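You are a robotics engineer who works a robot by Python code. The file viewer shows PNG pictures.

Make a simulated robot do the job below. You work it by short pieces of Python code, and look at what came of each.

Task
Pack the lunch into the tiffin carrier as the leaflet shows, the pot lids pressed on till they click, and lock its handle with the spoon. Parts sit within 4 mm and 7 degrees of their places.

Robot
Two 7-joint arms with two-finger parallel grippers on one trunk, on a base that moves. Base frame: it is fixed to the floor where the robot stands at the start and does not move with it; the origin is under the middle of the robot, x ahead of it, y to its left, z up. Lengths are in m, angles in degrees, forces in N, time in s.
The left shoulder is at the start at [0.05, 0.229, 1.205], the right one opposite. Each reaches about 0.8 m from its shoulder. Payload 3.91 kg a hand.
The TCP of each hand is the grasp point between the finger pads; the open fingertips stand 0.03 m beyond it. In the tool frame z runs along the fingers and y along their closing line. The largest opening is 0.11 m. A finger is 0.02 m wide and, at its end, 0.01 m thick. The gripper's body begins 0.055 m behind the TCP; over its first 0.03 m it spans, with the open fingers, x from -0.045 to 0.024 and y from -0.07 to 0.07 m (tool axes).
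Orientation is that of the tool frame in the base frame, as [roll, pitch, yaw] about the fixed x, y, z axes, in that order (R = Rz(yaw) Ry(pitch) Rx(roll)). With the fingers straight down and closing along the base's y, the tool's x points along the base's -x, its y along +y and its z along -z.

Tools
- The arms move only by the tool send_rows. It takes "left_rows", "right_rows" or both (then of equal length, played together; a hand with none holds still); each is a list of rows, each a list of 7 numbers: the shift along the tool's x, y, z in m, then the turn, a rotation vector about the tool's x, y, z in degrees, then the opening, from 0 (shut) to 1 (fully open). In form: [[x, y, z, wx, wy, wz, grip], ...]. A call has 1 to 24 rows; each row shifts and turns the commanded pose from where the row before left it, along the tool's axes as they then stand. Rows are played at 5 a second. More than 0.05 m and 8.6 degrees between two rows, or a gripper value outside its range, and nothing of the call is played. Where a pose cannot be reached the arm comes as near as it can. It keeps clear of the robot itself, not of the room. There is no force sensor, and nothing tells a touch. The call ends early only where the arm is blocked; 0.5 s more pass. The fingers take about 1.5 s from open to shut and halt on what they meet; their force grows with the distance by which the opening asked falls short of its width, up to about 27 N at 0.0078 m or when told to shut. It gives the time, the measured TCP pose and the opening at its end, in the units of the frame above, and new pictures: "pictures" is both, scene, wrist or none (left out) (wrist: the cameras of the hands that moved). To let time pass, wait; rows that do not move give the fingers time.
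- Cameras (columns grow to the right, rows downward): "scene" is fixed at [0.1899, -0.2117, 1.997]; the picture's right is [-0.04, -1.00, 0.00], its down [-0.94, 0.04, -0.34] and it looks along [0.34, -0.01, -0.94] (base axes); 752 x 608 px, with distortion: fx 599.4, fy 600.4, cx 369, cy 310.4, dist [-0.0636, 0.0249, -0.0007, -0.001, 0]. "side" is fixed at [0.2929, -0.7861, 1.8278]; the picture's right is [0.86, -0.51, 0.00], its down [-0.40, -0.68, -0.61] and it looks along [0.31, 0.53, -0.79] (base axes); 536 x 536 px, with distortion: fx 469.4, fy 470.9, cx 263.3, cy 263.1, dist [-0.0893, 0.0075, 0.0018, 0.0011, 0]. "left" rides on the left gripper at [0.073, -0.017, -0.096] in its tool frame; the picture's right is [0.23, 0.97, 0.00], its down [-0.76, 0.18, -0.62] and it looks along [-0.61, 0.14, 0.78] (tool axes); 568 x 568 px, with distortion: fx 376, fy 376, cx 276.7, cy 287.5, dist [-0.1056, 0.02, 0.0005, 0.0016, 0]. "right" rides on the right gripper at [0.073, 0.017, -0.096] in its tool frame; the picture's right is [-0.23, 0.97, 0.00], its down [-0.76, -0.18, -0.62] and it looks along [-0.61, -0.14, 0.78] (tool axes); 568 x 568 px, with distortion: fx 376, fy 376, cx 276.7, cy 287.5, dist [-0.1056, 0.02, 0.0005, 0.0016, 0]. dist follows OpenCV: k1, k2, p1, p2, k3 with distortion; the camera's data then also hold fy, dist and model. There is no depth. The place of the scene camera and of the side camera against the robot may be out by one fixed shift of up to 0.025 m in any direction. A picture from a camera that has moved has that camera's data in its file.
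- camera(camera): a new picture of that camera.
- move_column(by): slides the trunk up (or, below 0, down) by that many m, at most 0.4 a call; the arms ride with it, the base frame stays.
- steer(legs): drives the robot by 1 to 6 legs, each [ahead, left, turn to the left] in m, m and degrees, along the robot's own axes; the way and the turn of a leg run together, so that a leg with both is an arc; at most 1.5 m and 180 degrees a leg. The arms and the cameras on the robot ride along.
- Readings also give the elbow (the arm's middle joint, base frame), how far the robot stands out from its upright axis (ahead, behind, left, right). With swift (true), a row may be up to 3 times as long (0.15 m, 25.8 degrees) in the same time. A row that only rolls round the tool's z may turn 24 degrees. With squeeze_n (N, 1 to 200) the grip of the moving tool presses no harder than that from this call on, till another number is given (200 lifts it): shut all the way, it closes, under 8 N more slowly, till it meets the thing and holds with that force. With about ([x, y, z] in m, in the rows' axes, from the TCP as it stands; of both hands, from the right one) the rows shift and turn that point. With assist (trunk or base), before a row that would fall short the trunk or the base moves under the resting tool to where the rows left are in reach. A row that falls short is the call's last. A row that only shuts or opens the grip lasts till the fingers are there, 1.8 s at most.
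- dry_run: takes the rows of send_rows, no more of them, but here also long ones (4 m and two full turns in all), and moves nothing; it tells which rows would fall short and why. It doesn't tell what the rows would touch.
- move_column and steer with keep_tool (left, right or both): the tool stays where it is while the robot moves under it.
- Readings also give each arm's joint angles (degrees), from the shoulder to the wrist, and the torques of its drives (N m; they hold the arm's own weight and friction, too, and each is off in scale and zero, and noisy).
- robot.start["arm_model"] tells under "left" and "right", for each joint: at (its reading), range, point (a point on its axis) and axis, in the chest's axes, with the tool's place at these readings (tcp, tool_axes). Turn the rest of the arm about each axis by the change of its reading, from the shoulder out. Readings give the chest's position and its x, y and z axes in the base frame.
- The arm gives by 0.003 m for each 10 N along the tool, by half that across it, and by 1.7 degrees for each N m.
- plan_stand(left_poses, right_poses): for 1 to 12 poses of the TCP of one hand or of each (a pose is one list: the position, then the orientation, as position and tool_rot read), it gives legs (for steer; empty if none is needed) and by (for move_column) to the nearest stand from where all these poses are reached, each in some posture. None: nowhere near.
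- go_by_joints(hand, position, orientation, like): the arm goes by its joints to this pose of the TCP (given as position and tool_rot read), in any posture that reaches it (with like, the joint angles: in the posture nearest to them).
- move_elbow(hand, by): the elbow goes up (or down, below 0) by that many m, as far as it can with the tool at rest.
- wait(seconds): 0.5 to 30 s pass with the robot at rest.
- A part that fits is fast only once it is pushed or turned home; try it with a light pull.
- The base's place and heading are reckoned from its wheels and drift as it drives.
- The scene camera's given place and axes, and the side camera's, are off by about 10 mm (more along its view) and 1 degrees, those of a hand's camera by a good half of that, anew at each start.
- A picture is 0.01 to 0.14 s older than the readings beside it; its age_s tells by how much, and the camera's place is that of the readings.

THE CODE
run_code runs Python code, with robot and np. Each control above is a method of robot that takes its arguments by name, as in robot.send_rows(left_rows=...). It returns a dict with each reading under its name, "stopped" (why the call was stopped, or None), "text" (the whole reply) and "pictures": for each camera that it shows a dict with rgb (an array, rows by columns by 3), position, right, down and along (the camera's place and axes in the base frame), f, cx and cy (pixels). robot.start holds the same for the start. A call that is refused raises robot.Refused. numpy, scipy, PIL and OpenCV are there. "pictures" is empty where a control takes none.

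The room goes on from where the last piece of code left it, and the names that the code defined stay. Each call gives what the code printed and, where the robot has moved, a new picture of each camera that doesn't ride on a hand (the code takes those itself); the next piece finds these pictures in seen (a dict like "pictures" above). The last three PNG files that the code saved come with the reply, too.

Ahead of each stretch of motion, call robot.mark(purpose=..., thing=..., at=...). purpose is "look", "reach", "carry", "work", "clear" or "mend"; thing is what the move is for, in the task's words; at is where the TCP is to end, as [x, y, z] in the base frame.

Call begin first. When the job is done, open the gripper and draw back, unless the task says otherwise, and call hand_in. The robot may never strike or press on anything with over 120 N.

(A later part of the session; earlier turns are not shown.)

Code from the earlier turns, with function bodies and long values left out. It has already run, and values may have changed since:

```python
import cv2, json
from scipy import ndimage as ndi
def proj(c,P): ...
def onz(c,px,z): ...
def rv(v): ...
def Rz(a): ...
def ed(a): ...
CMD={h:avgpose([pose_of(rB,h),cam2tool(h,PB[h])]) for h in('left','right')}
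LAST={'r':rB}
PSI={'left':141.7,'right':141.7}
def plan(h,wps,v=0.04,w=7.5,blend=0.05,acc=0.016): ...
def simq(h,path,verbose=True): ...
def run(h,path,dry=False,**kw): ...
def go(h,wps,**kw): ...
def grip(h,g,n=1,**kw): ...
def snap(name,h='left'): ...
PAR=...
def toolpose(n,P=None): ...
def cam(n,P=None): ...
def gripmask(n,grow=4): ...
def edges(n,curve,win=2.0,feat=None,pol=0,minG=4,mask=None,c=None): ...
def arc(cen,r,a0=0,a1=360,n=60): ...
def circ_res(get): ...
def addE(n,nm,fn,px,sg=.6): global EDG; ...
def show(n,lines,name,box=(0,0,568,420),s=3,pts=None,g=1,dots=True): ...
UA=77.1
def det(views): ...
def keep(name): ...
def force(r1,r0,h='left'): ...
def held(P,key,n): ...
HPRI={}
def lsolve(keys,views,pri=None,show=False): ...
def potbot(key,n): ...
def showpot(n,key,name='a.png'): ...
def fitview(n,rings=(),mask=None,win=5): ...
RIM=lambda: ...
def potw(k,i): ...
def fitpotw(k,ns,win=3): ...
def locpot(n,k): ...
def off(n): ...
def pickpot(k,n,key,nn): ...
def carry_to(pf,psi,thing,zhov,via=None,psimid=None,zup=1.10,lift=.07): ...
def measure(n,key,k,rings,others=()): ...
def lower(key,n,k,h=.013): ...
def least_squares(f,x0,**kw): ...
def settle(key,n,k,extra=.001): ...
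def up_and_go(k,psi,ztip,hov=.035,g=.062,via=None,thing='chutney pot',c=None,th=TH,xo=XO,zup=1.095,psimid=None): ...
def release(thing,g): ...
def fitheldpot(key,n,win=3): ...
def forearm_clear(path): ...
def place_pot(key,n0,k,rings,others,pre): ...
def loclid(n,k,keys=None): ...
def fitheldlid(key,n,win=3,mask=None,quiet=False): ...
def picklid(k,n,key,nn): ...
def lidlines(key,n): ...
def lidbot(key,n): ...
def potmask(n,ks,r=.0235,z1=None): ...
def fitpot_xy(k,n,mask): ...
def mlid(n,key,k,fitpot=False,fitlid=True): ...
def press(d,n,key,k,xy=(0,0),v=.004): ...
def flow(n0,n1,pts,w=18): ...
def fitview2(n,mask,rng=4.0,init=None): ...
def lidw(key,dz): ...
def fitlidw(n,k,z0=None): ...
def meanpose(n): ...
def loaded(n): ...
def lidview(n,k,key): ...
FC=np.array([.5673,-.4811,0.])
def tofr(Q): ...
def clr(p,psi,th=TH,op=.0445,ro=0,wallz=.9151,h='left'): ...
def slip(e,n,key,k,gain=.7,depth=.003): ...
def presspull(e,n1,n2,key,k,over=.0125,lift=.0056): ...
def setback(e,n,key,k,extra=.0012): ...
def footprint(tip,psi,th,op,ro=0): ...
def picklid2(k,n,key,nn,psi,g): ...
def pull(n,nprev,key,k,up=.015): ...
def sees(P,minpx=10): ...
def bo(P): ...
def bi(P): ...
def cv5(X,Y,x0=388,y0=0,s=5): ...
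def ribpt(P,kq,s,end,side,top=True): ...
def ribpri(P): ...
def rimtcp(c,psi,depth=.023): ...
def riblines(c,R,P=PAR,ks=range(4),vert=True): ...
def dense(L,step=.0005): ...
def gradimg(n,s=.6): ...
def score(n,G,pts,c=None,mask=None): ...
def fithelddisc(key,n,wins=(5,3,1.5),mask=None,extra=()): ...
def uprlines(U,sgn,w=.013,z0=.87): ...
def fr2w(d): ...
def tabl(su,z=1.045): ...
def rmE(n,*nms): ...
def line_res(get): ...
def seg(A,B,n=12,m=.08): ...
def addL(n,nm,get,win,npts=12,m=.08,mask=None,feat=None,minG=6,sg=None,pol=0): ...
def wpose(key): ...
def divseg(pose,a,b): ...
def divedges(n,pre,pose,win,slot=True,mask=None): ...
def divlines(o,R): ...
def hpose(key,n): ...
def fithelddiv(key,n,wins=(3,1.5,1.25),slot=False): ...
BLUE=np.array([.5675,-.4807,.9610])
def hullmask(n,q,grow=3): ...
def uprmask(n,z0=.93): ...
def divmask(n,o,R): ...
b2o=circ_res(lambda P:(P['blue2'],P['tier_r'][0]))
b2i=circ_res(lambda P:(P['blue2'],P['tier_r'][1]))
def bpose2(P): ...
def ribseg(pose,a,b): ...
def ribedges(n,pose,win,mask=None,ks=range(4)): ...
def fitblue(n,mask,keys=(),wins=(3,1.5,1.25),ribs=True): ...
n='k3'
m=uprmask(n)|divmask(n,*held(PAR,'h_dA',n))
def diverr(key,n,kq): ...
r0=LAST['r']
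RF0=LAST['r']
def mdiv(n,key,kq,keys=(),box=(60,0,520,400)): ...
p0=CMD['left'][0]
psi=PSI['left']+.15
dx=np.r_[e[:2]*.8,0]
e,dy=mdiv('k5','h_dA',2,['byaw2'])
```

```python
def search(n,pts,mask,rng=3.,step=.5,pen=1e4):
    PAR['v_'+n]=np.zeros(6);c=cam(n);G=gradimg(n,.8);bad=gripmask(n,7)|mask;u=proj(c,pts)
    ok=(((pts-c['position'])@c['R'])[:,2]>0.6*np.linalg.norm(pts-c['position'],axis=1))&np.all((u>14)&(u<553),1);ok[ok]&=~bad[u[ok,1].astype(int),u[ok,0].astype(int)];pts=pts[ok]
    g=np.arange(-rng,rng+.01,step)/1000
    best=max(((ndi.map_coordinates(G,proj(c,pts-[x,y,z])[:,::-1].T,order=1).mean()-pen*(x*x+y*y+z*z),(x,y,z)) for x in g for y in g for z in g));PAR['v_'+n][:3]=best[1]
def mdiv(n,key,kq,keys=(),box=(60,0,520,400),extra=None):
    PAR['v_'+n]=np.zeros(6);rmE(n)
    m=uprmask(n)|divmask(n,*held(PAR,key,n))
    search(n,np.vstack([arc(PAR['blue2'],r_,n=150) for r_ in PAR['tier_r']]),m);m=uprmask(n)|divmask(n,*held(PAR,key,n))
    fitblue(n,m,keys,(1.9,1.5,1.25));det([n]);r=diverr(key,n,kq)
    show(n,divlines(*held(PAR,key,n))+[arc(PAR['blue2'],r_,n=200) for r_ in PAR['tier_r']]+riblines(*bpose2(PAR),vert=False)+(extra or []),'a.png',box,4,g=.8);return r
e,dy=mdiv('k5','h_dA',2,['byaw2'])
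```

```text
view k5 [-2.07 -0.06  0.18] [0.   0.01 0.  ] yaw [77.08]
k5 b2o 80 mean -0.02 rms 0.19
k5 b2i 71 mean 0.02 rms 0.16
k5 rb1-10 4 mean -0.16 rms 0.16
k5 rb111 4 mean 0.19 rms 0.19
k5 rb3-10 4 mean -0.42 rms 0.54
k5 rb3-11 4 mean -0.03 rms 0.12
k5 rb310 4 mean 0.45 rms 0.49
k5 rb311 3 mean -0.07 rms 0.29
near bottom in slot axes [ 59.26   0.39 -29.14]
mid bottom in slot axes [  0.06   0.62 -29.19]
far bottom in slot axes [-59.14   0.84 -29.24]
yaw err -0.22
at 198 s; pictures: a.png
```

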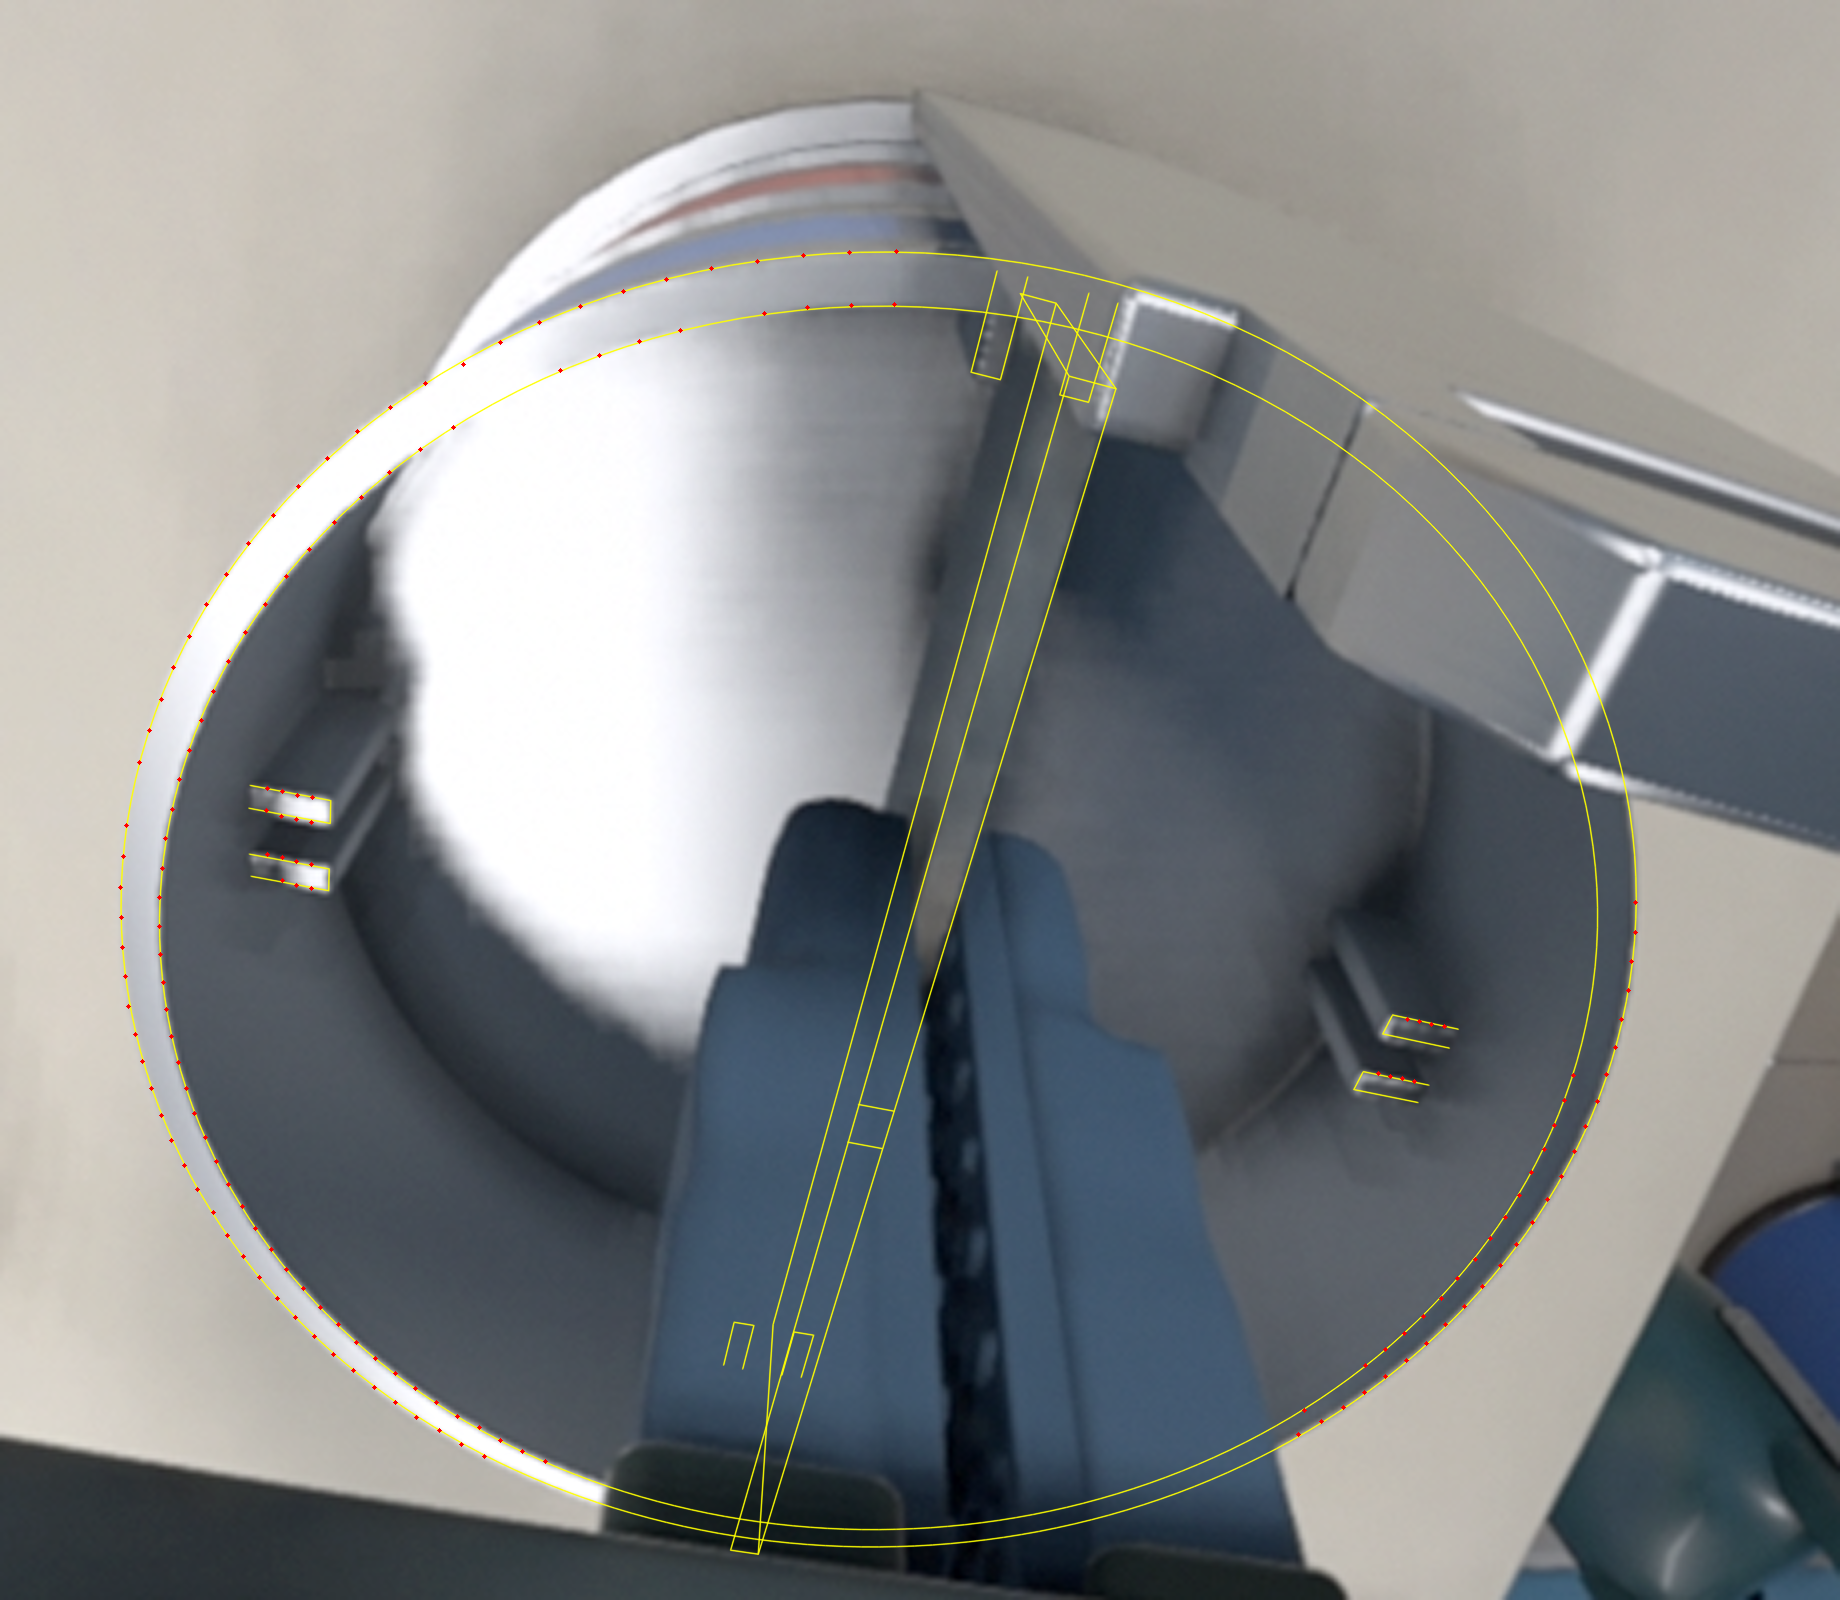

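```python
go('left',[dict(d=[e[0]*.4,e[1]*.4,(BLUE[2]-.0455)-e[2]-.002],v=.006)]);print('F',force(LAST['r'],RF0))
snap('k6');e,dy=mdiv('k6','h_dA',2,['byaw2'])
```

```text
t=198.6 read-cmd [-0.08 -3.59  3.31 -0.   -0.   -0.06] open 0.0017 q [92.2, 6.9, -103.7, 63.4, -81.8, 79.2, -9.4] chestz 1.2035 ["left joints allow a turn about the tool's z of: [160.0, -180.0]"]
F [-0.7 -0.8  4.6]
k6 cam-cmd [-1.65 -3.74  3.51 -0.    0.16  0.01]
view k6 [-1.27 -0.51  1.27] [ 0.01 -0.01  0.  ] yaw [77.17]
k6 b2o 46 mean -0.08 rms 0.18
k6 b2i 45 mean 0.05 rms 0.17
k6 rb3-10 4 mean -0.52 rms 0.53
k6 rb3-11 4 mean 0.14 rms 0.14
k6 rb310 4 mean 0.54 rms 0.56
k6 rb311 3 mean -0.19 rms 0.2
near bottom in slot axes [ 60.37   0.16 -45.33]
mid bottom in slot axes [  1.16   0.44 -45.32]
far bottom in slot axes [-58.04   0.71 -45.31]
yaw err -0.26
at 199 s; pictures: scene, side, a.png
```

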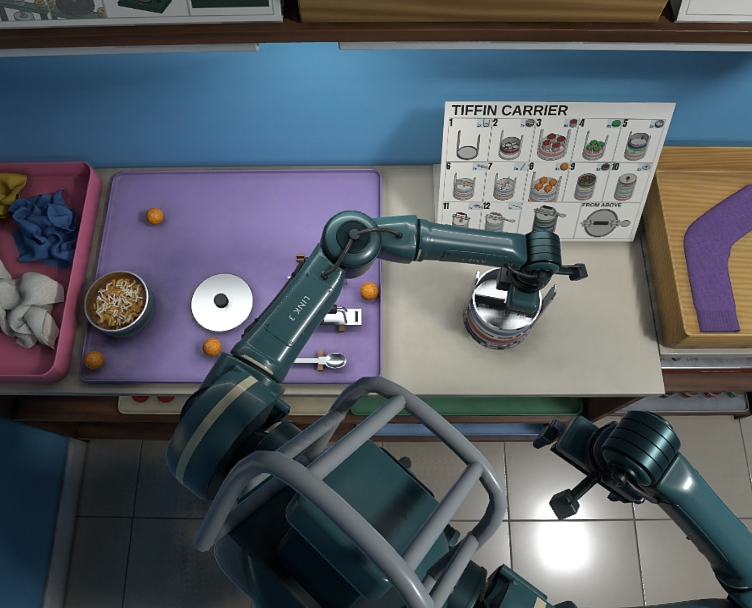

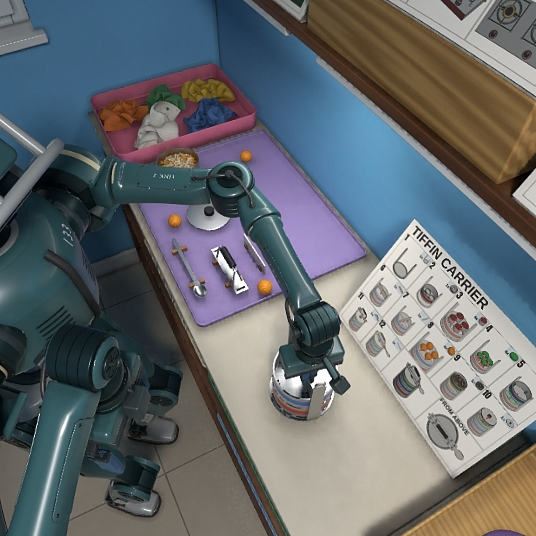

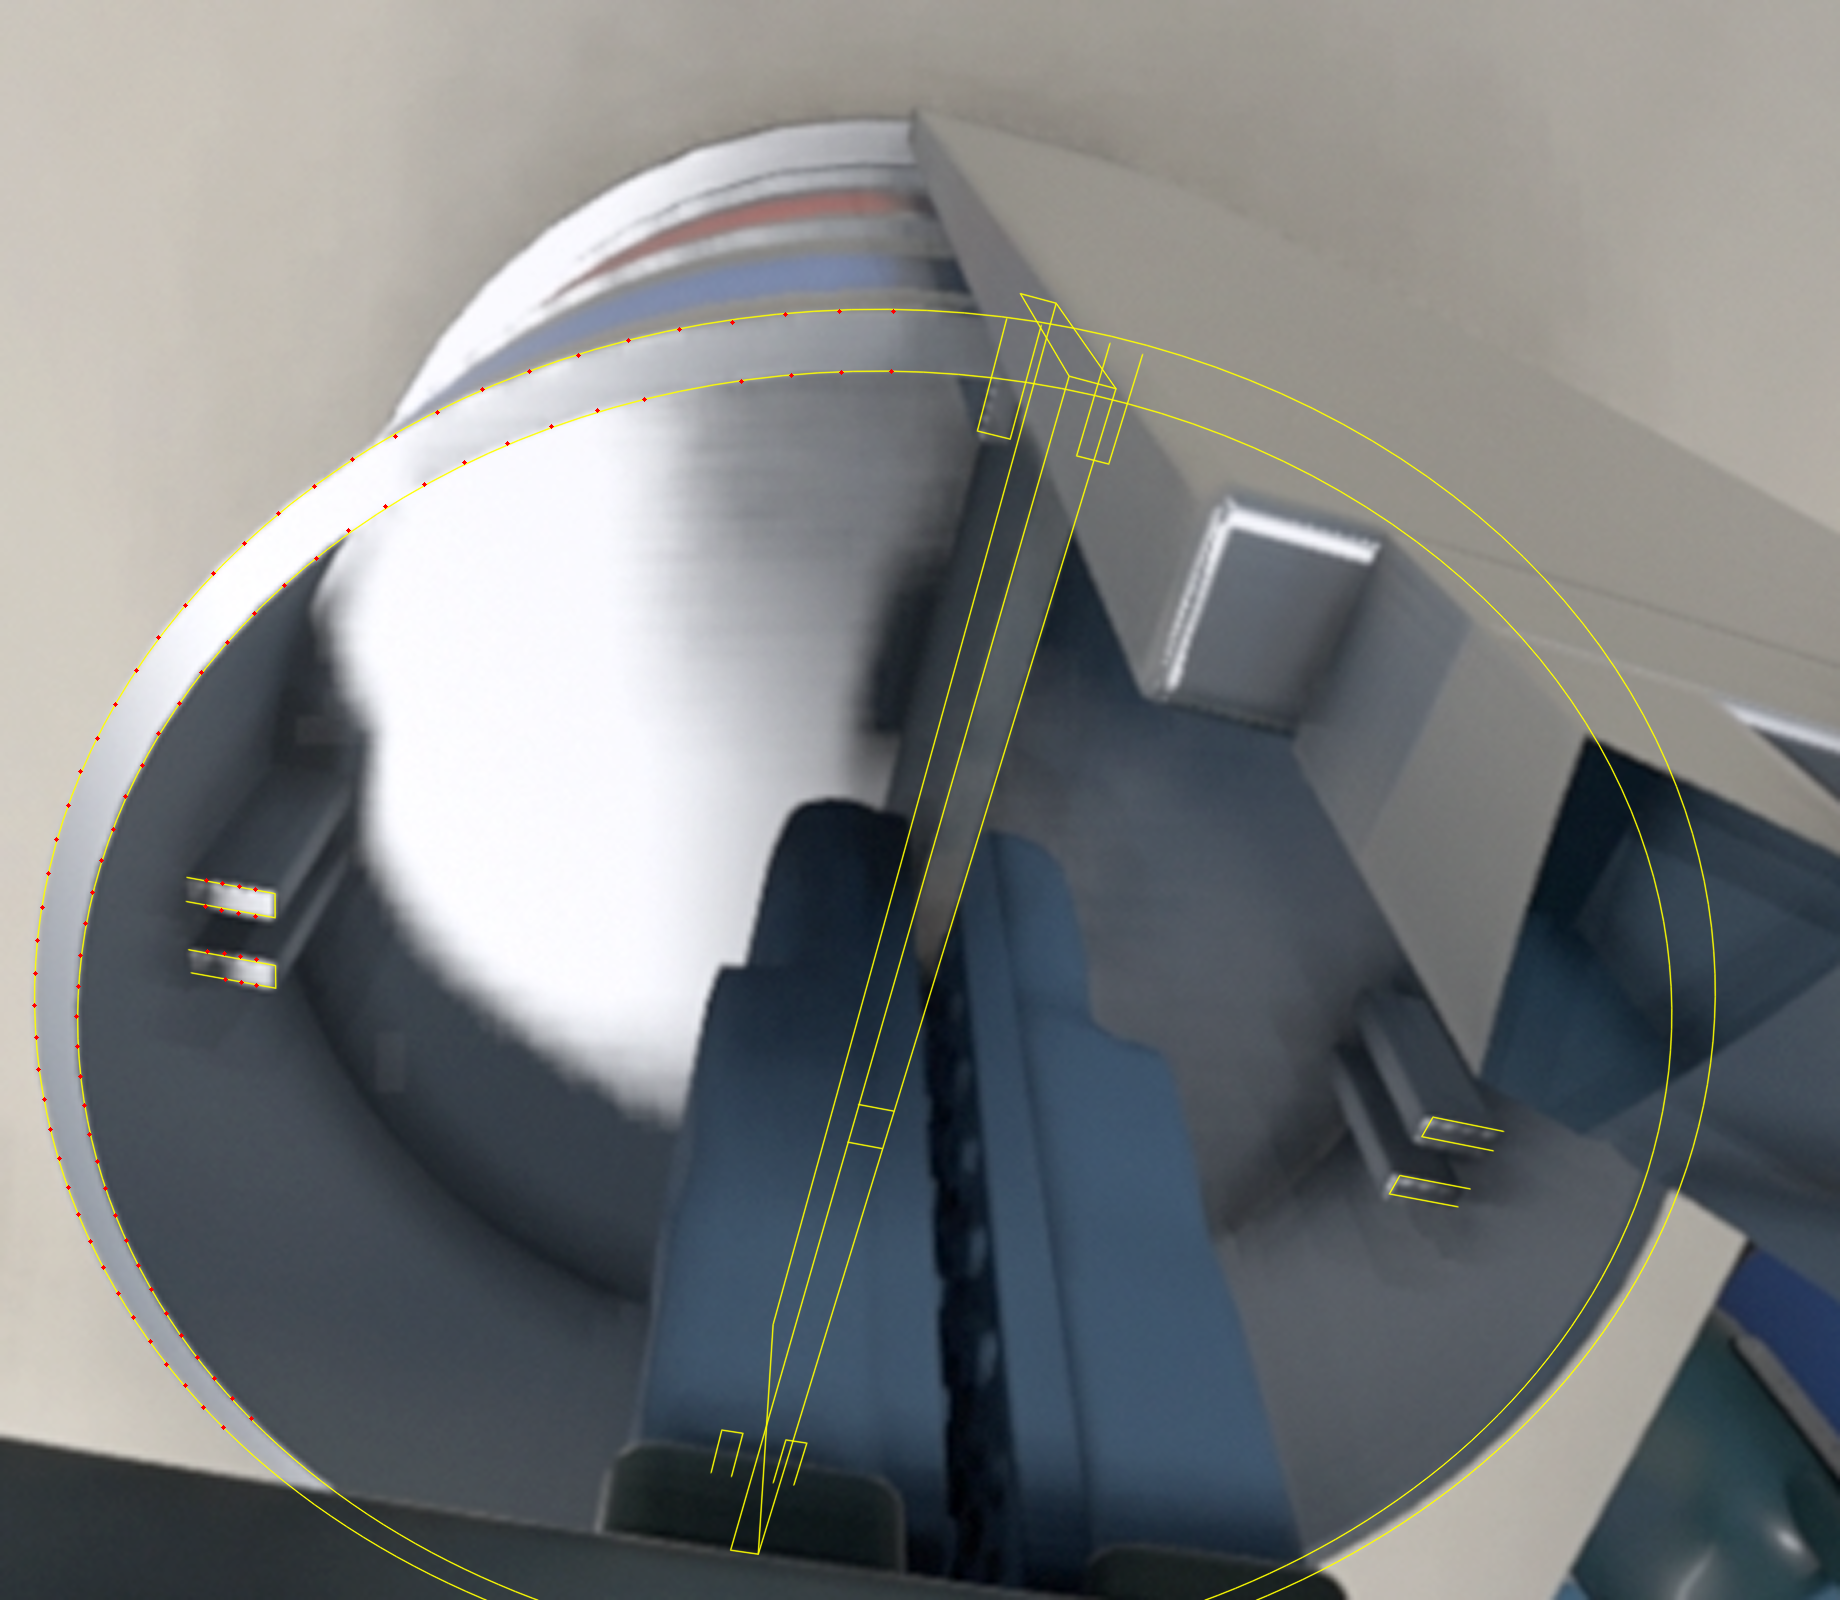

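```python
go('left',[dict(d=fr2w([.0008,0,.0015]),v=.002)]);print('F',force(LAST['r'],RF0))
snap('k7');e,dy=mdiv('k7','h_dA',2)
```

```text
t=199.1 read-cmd [-0.66 -4.57  2.01  0.24  0.15 -0.26] open 0.0017 q [92.3, 7.2, -103.7, 63.8, -81.8, 79.1, -9.3] chestz 1.2035 ["left joints allow a turn about the tool's z of: [160.0, -180.0]"]
F [-1.4 -0.8  2.5]
k7 cam-cmd [-0.81 -3.22  3.09  0.06  0.09 -0.14]
view k7 [-1.06  0.04  0.67] [ 0.01 -0.01  0.04] yaw [77.17]
k7 b2o 45 mean -0.04 rms 0.19
k7 b2i 45 mean 0.05 rms 0.2
k7 rb3-10 4 mean -0.39 rms 0.41
k7 rb3-11 4 mean 0.18 rms 0.23
k7 rb310 4 mean 0.58 rms 0.6
k7 rb311 3 mean -0.03 rms 0.14
near bottom in slot axes [ 59.03   0.26 -45.08]
mid bottom in slot axes [ -0.17   0.61 -44.97]
far bottom in slot axes [-59.37   0.97 -44.87]
yaw err -0.34
at 199 s; pictures: scene, side, a.png
```

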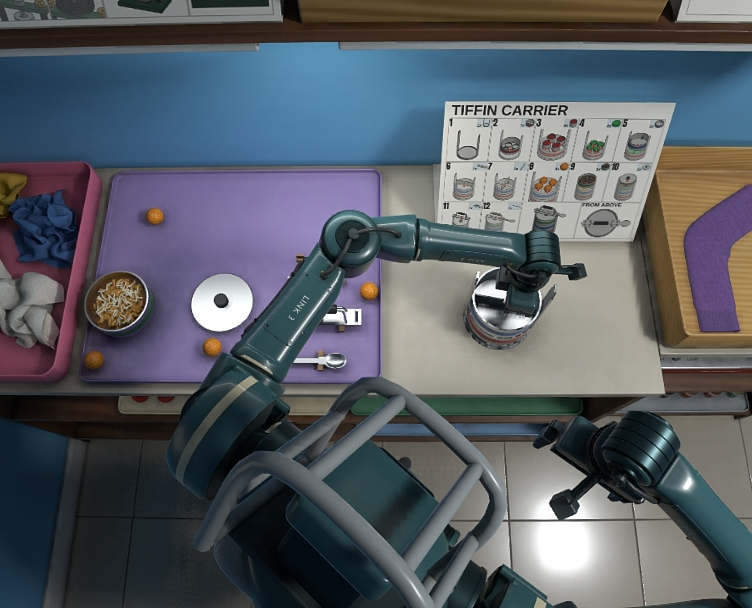

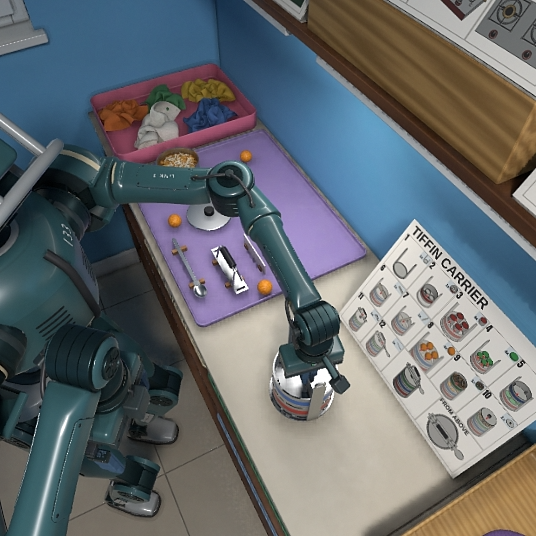

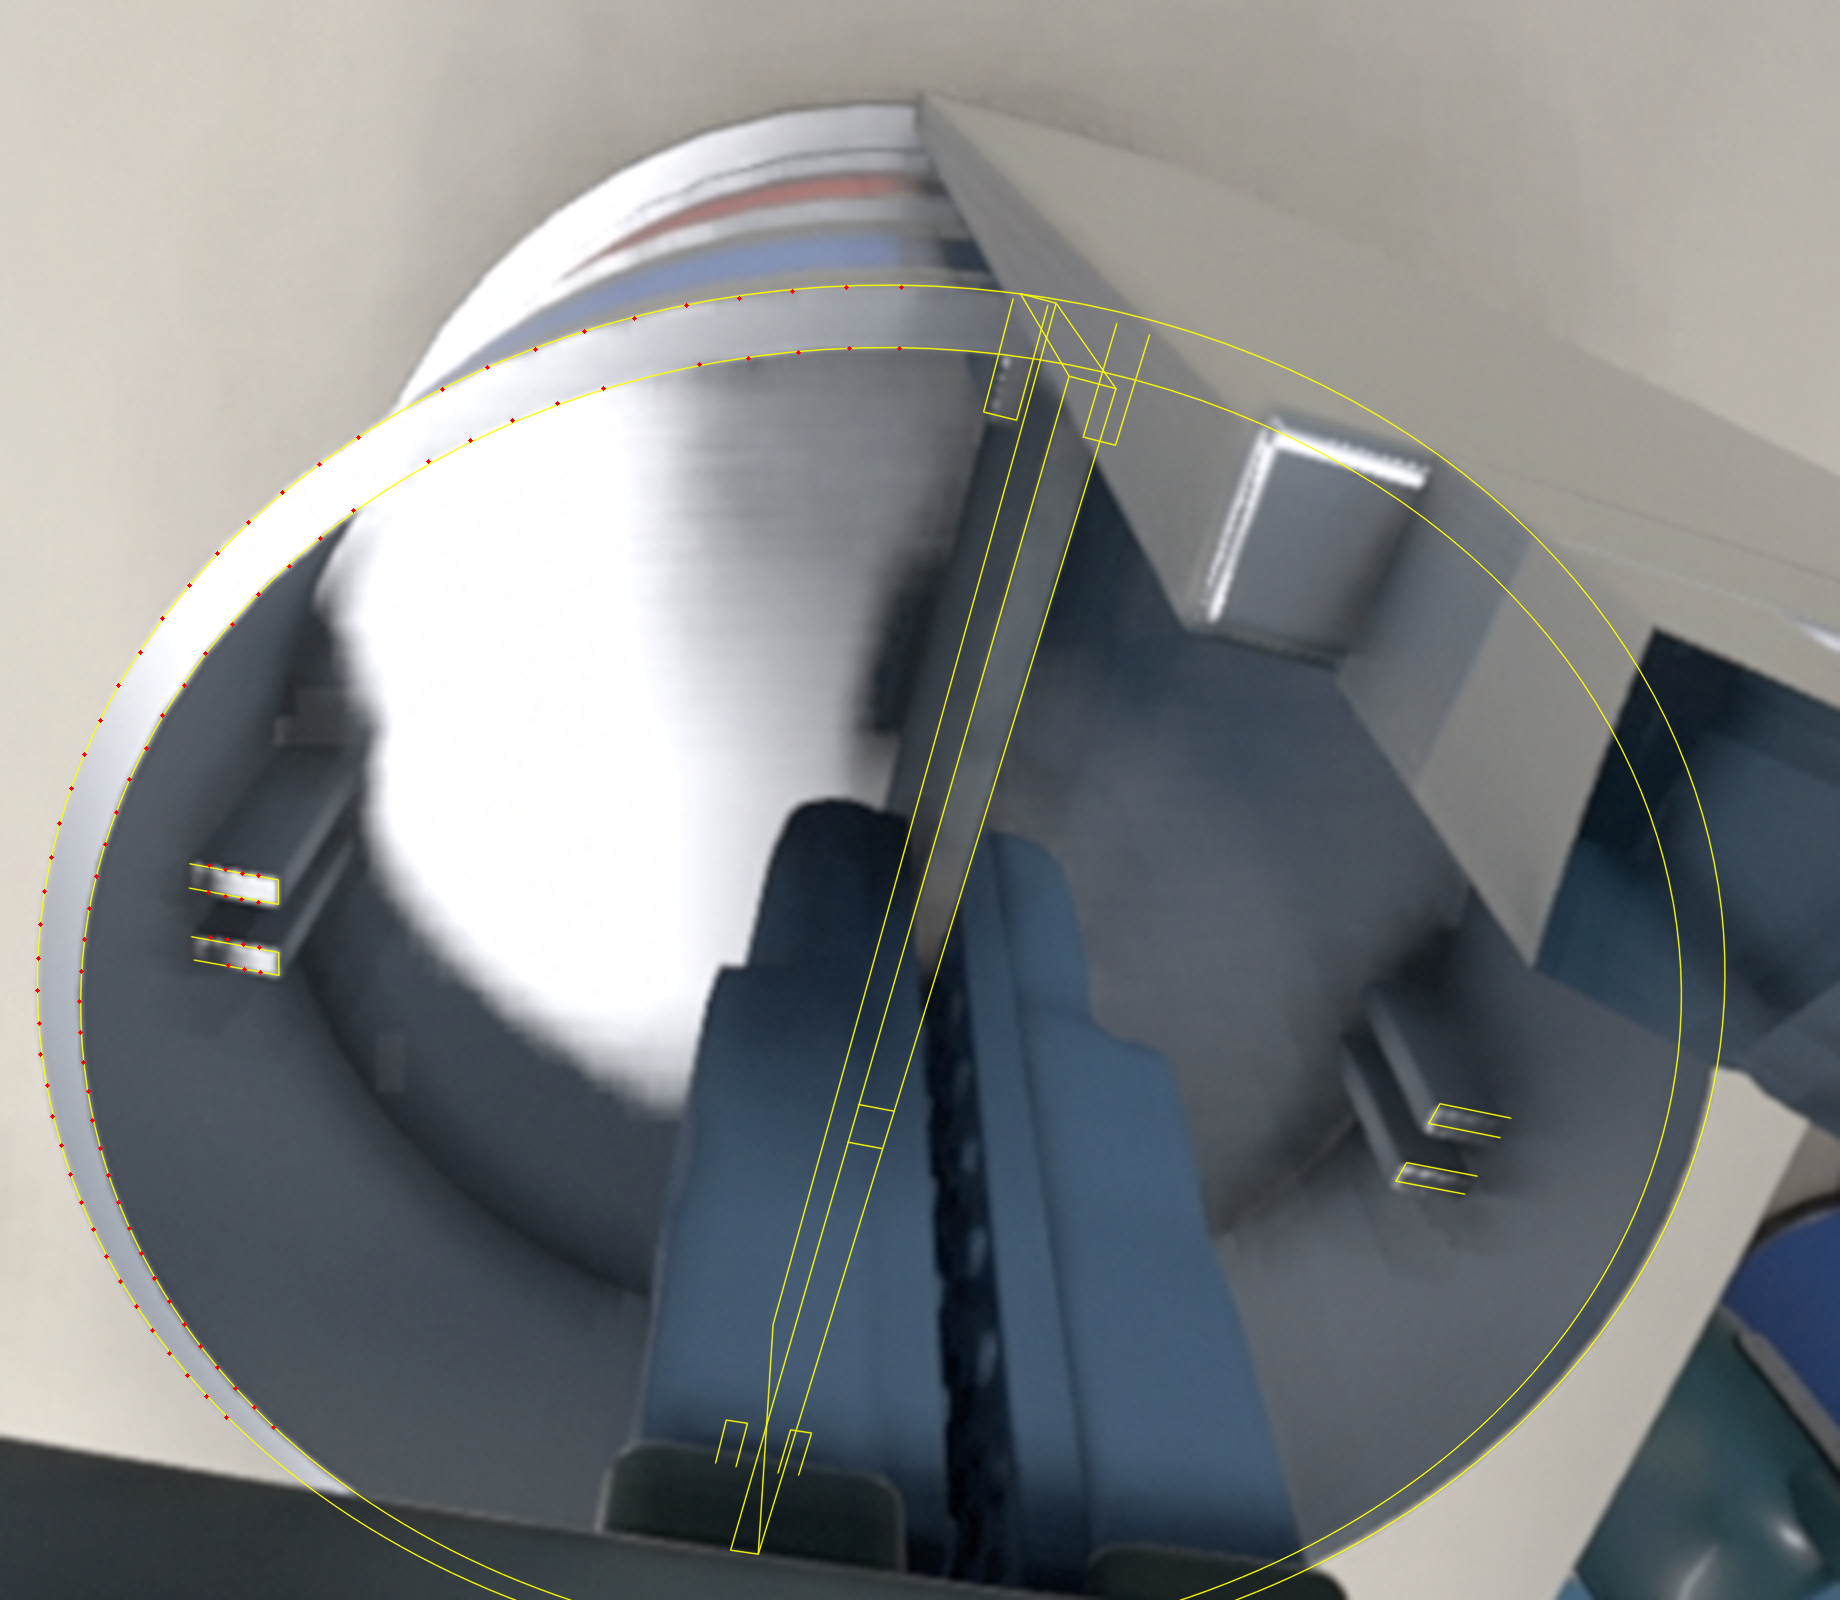

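```python
psi=267.8;pe=np.r_[(PAR['dB'][:3]-.018*ed(psi))[:2],PAR['dB'][2]+.03-.013]
robot.mark(purpose='clear',thing='divider',at=list(map(float,CMD['left'][0]*[1,1,0]+[0,0,1.095])));grip('left',.016)
p0=CMD['left'][0]
wps=[dict(p=np.r_[p0[:2],p0[2]+.03],v=.02),dict(p=np.r_[p0[:2],1.10],v=.04,b=.016),dict(p=np.r_[.59,-.31,1.105],psi=262,g=.032,b=.06),dict(p=pe+[0,0,.09],psi=psi,b=.04),dict(p=pe+[0,0,.03],v=.025)]
path=plan('left',wps,v=.047,w=8.3,acc=.02);Q=simq('left',path);print(np.min([clr(k_[:3],k_[3],0,.03,wallz=0)[:3] for k_ in path],0))
robot.mark(purpose='reach',thing='second divider',at=list(map(float,pe)))
run('left',path);snap('m0');n='m0';PAR['v_m0']=np.array([0,-.0006,.0013,0,0,0])
for w in(4,2,1.25): divedges(n,'B',wpose('dB'),w,False);lsolve(['v_m0'],[n],show=True)
det([n])
show(n,divlines(*wpose('dB')(PAR)),'a.png',(0,0,568,450),3,g=.8);
```

```text
t=199.7 read-cmd [-0.16 -0.67  0.81  0.22  0.05 -0.06] open 0.0162 q [92.2, 7.4, -103.8, 64.1, -81.9, 79.1, -9.2] chestz 1.2034 ["left joints allow a turn about the tool's z of: [160.0, -180.0]"]
rows 15 err 0.0 minmargin [ 61.  31.  35.  26.  69.  24. 154.] end [  99.   80. -112.  116.  -95.   77.  -18.]
[29.5 29.9 35.7]
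t=203.2 read-cmd [-3.33 -2.09  0.66  0.2  -0.01 -0.  ] open 0.0317 q [95.5, 80.2, -109.0, 116.6, -95.4, 77.6, -17.0] chestz 1.2059 ["left joints allow a turn about the tool's z of: [150.0, -190.0]"]
m0 cam-cmd [-3.03 -1.61  1.88  0.11 -0.07  0.02]
v_m0 [ 0.58 -0.21  0.08 -0.   -0.05  0.39] +- [0.09 0.51 0.62 1.19 1.2  0.82]
v_m0 [ 0.58 -0.21  0.07 -0.   -0.05  0.4 ] +- [0.09 0.51 0.62 1.19 1.2  0.82]
v_m0 [ 0.58 -0.21  0.07 -0.   -0.05  0.4 ] +- [0.09 0.51 0.62 1.19 1.2  0.82]
m0 Bn-1 14 mean 0.1 rms 0.11
m0 Bf-1 12 mean -0.12 rms 0.14
m0 Bn1 14 mean -0.14 rms 0.15
m0 Bf1 12 mean 0.08 rms 0.12
m0 Be-1 3 mean -0.02 rms 0.02
at 203 s; pictures: scene, side, a.png
```

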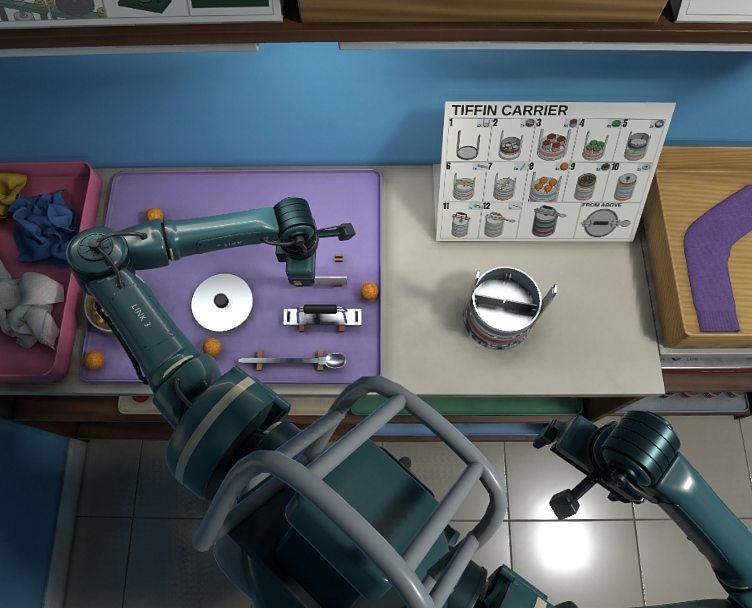

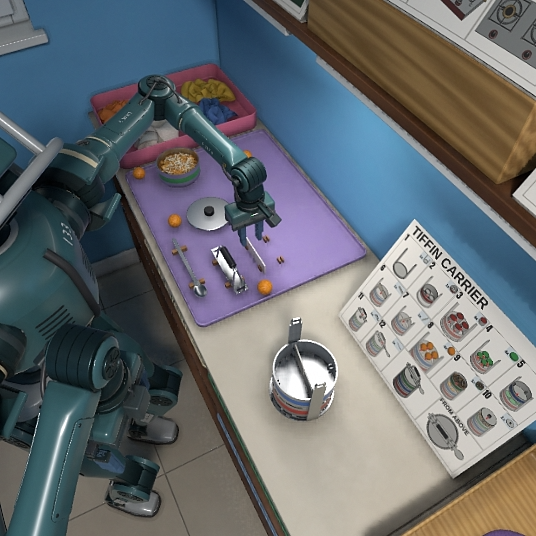

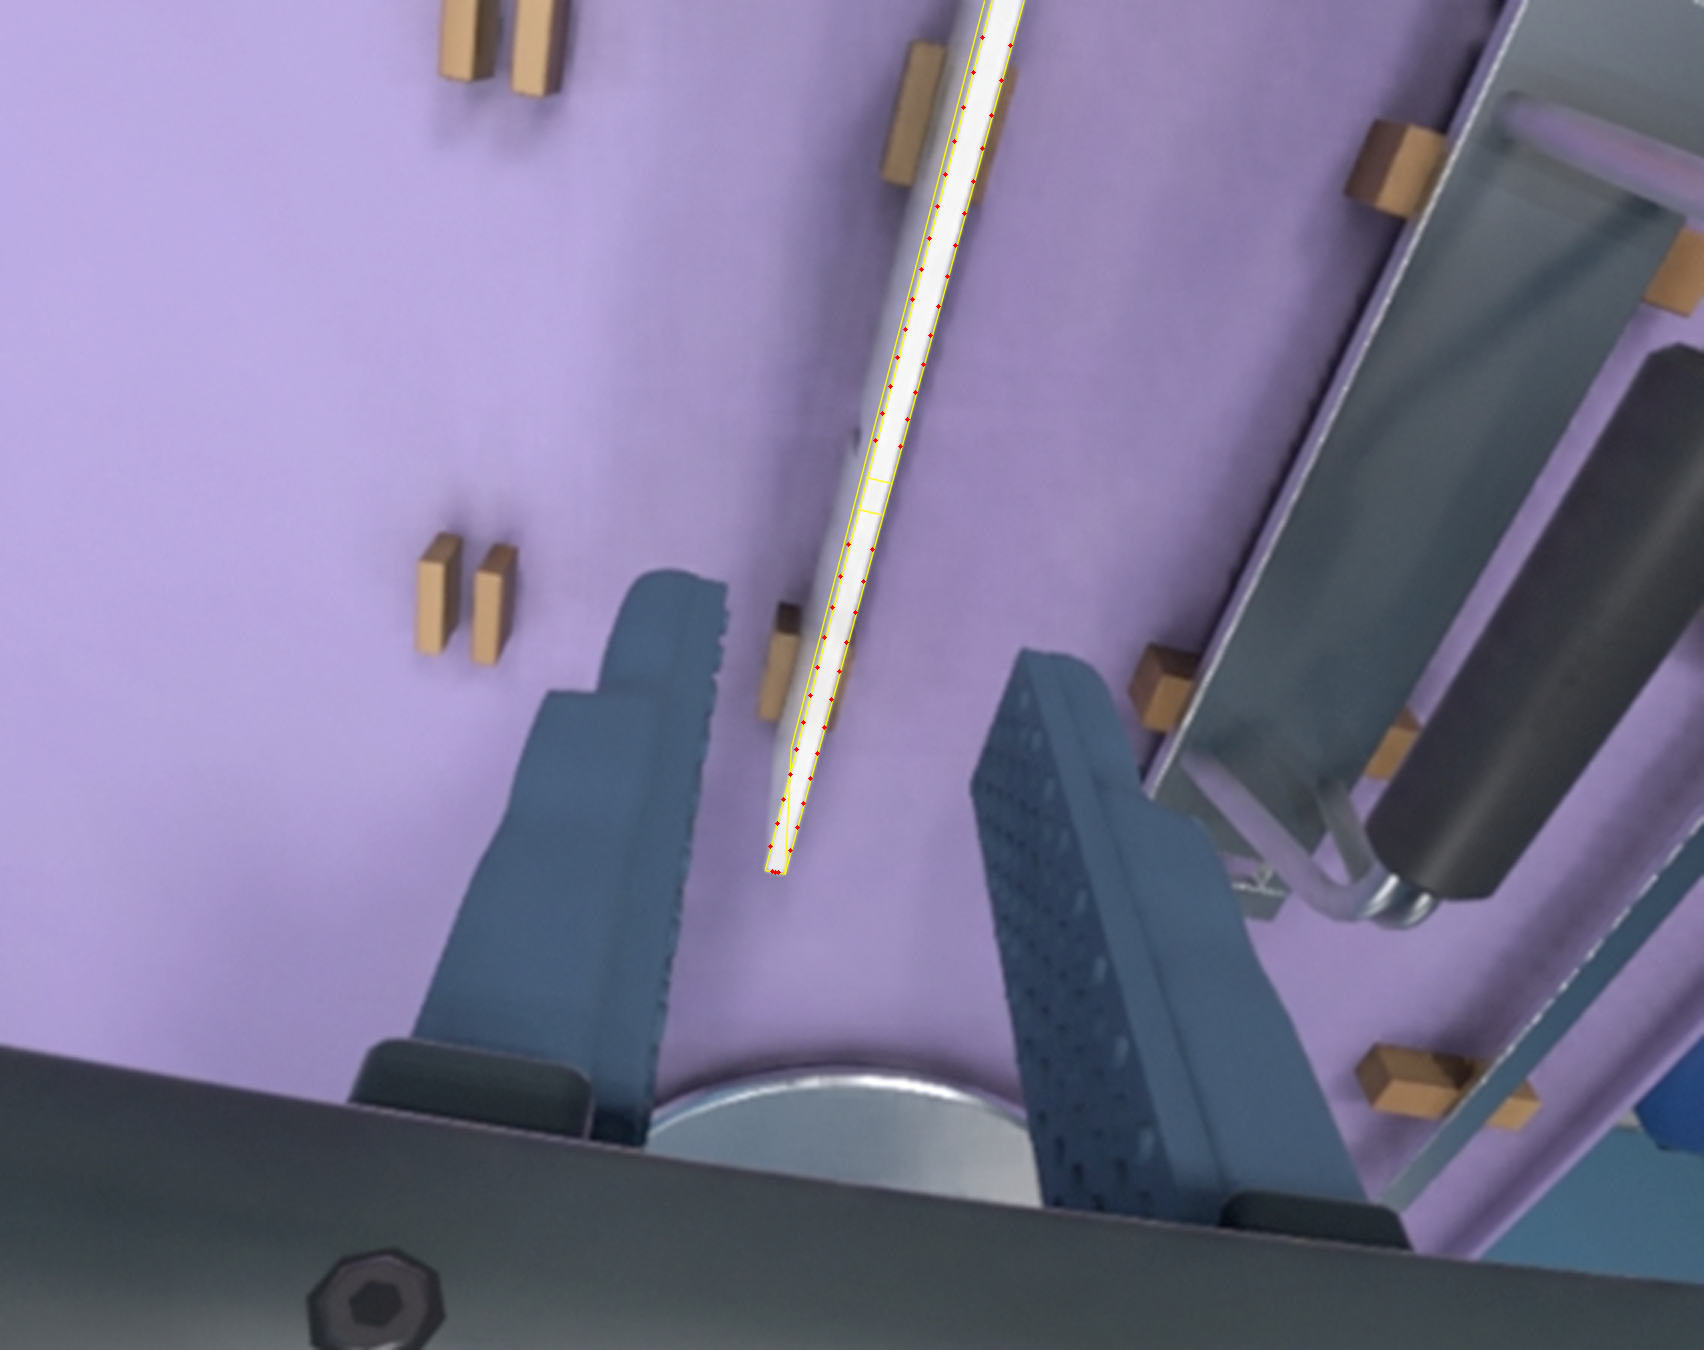

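```python
keep('m0')
c=cam('m0')
for z in(.873,.875,.877): print(z,((onz(c,np.array([[912,41],[945,45],[882,180],[912,186],[420,561],[448,565],[418,652],[443,655],[477,571],[503,574],[473,662],[498,665]])/3-1/3,z)-PAR['dB'][:3])@Rz(267.8)*1000)[:,:2].round(1).tolist())
c=cam('k0')
for z in(.873,.875,.877): print(z,((onz(c,np.array([[1247,393],[1268,400],[1200,502],[1222,507],[862,290],[892,296],[840,408],[865,414]])/3-1/3,z)-PAR['dB'][:3])@Rz(267.8)*1000)[:,:2].round(1).tolist())
```

```text
0.873 [[46.3, 6.3], [46.9, 2.4], [30.7, 5.9], [30.9, 2.1], [-34.5, 61.3], [-34.3, 57.0], [-50.4, 61.3], [-50.1, 57.3], [-34.3, 52.6], [-34.0, 48.6], [-50.3, 52.4], [-50.0, 48.4]]
0.875 [[46.3, 6.5], [46.8, 2.6], [30.9, 6.1], [31.1, 2.3], [-33.5, 60.7], [-33.3, 56.5], [-49.2, 60.7], [-48.9, 56.7], [-33.3, 52.1], [-33.0, 48.2], [-49.1, 51.9], [-48.8, 48.0]]
0.877 [[46.3, 6.6], [46.8, 2.7], [31.0, 6.2], [31.3, 2.4], [-32.5, 60.2], [-32.3, 56.0], [-48.0, 60.1], [-47.7, 56.2], [-32.3, 51.6], [-32.0, 47.8], [-47.9, 51.5], [-47.6, 47.6]]
0.873 [[47.4, 4.5], [47.3, 1.1], [30.6, 4.4], [30.8, 0.9], [47.2, 61.2], [47.4, 57.1], [31.1, 60.3], [31.1, 56.6]]
0.875 [[47.8, 5.3], [47.6, 1.9], [31.2, 5.3], [31.3, 1.7], [47.6, 61.3], [47.8, 57.3], [31.6, 60.4], [31.6, 56.8]]
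0.877 [[48.1, 6.1], [48.0, 2.8], [31.7, 6.1], [31.9, 2.6], [47.9, 61.5], [48.1, 57.4], [32.2, 60.6], [32.2, 57.0]]
at 203 s; pictures: none, as the robot has not moved
```

```python
PAR['blk']=np.array([.0395,.008,.0025,.0065,.8773]);PAR['blkA']=np.r_[PAR['dA'][:2],PAR['dA'][3]];PAR['blkB']=np.r_[PAR['dB'][:2],PAR['dB'][3]]
wood=lambda im:im[...,0]-im[...,2]+.5*(im[...,1]-im[...,2])
def blkseg(key,sx,sy,a,b):
    def get(P):
        xb,hl,y0,y1,z=P['blk'];R=rv(np.array([0,0,P[key][2]]));o=np.r_[P[key][:2],z];f=lambda q:o+R@np.array([sx*xb+q[0]*hl,sy*(y1 if q[1] else y0),0]);return f(a),f(b)
    return get
BL=[('blkA',1,1),('blkA',-1,1),('blkA',1,-1),('blkA',-1,-1),('blkB',1,1),('blkB',-1,1)]
def blkedges(n,win,L,mask=None):
    for key,sx,sy in L:
        for i,(a,b,np_,m_) in enumerate([((1,0),(1,1),3,.3),((-1,0),(-1,1),3,.3),((-1,0),(1,0),5,.15),((-1,1),(1,1),5,.15)]):
            addL(n,f'{key}{sx}{sy}{i}',blkseg(key,sx,sy,a,b),win,np_,m_,mask=mask,minG=8,sg=.5)
def blklines(L): return [np.array(blkseg(*k_,(1,0),(1,1))(PAR)+blkseg(*k_,(-1,1),(-1,0))(PAR)+blkseg(*k_,(1,0),(1,1))(PAR)) for k_ in L]
VB={'k0':[BL[0],BL[1],BL[4]],'k1':[BL[0],BL[4]],'m0':BL}
for w in(2.2,1.5,1.25):
    for n,L in VB.items(): blkedges(n,w,L)
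    lsolve(['blk','blkA','blkB','dA','dB','div','v_k0','v_k1','v_m0'],['k0','k1','m0','a4','a5'],show=w<1.3)
psi=267.8;pe=np.r_[(PAR['dB'][:3]-.018*ed(psi))[:2],PAR['dB'][2]+.03-.013]+off('m0')
r0=LAST['r'];go('left',[dict(p=pe,psi=psi,g=.027,v=.011)]);print('F',force(LAST['r'],r0))
snap('m1');n='m1';PAR['v_m1']=PAR['v_m0'].copy()
for w in(4,2,1.25):
    divedges(n,'B',wpose('dB'),w,False);blkedges(n,min(w,2.5),BL);lsolve(['v_m1'],[n],show=True)
p,R=toolpose(n);print(((PAR['dB'][:3]-p)@R*1000).round(2),np.degrees(np.arctan2(R[1,0],R[0,0]))%360)
show(n,divlines(*wpose('dB')(PAR))+blklines(BL),'a.png',(50,0,450,400),4,g=.8);
```

```text
blk [ 39.89   7.8    2.34   6.43 876.45] +- [0.13 0.04 0.05 0.06 0.43]
blkA [ 706.5  -122.25 4671.71] +- [0.14 0.25 1.31]
blkB [ 651.62 -120.15 4673.18] +- [0.26 0.26 1.74]
dA [ 706.4  -122.89  901.13 4674.28] +- [0.13 0.14 0.18 0.99]
dB [ 651.81 -120.52  901.22 4673.85] +- [0.24 0.2  0.26 1.11]
div [59.13  1.49  2.06] +- [0.15 0.02 0.09]
v_k0 [ 0.22 -0.64  1.01 -0.56  0.59  0.59] +- [0.14 0.18 0.29 1.19 1.19 0.91]
v_k1 [-0.51 -0.63  1.72  0.   -0.11  0.24] +- [0.13 0.17 0.22 1.14 1.14 0.98]
v_m0 [ 0.82 -0.87  0.94  0.15 -0.2  -0.37] +- [0.22 0.2  0.3  1.17 1.17 0.92]
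t=204.2 read-cmd [-2.91 -1.26  0.27  0.2   0.09  0.  ] open 0.0265 q [91.3, 78.9, -110.7, 114.6, -98.1, 72.5, -16.9] chestz 1.2059 ["left joints allow a turn about the tool's z of: [150.0, -190.0]"]
F [-0.8 -1.  -1.1]
m1 cam-cmd [-3.02 -2.66 -1.27  0.18  0.14  0.  ]
v_m1 [ 0.37 -1.04  0.72 -0.19  0.25 -0.52] +- [0.04 0.07 0.1  1.11 1.01 0.54]
v_m1 [ 0.37 -1.06  0.72  0.09  0.62 -0.84] +- [0.04 0.07 0.1  1.09 1.05 0.53]
v_m1 [ 0.36 -1.04  0.71  0.03  0.55 -0.75] +- [0.04 0.07 0.1  1.09 1.03 0.52]
[17.77 -0.34 15.55] 267.7582060433641
at 204 s; pictures: scene, side, a.png
```

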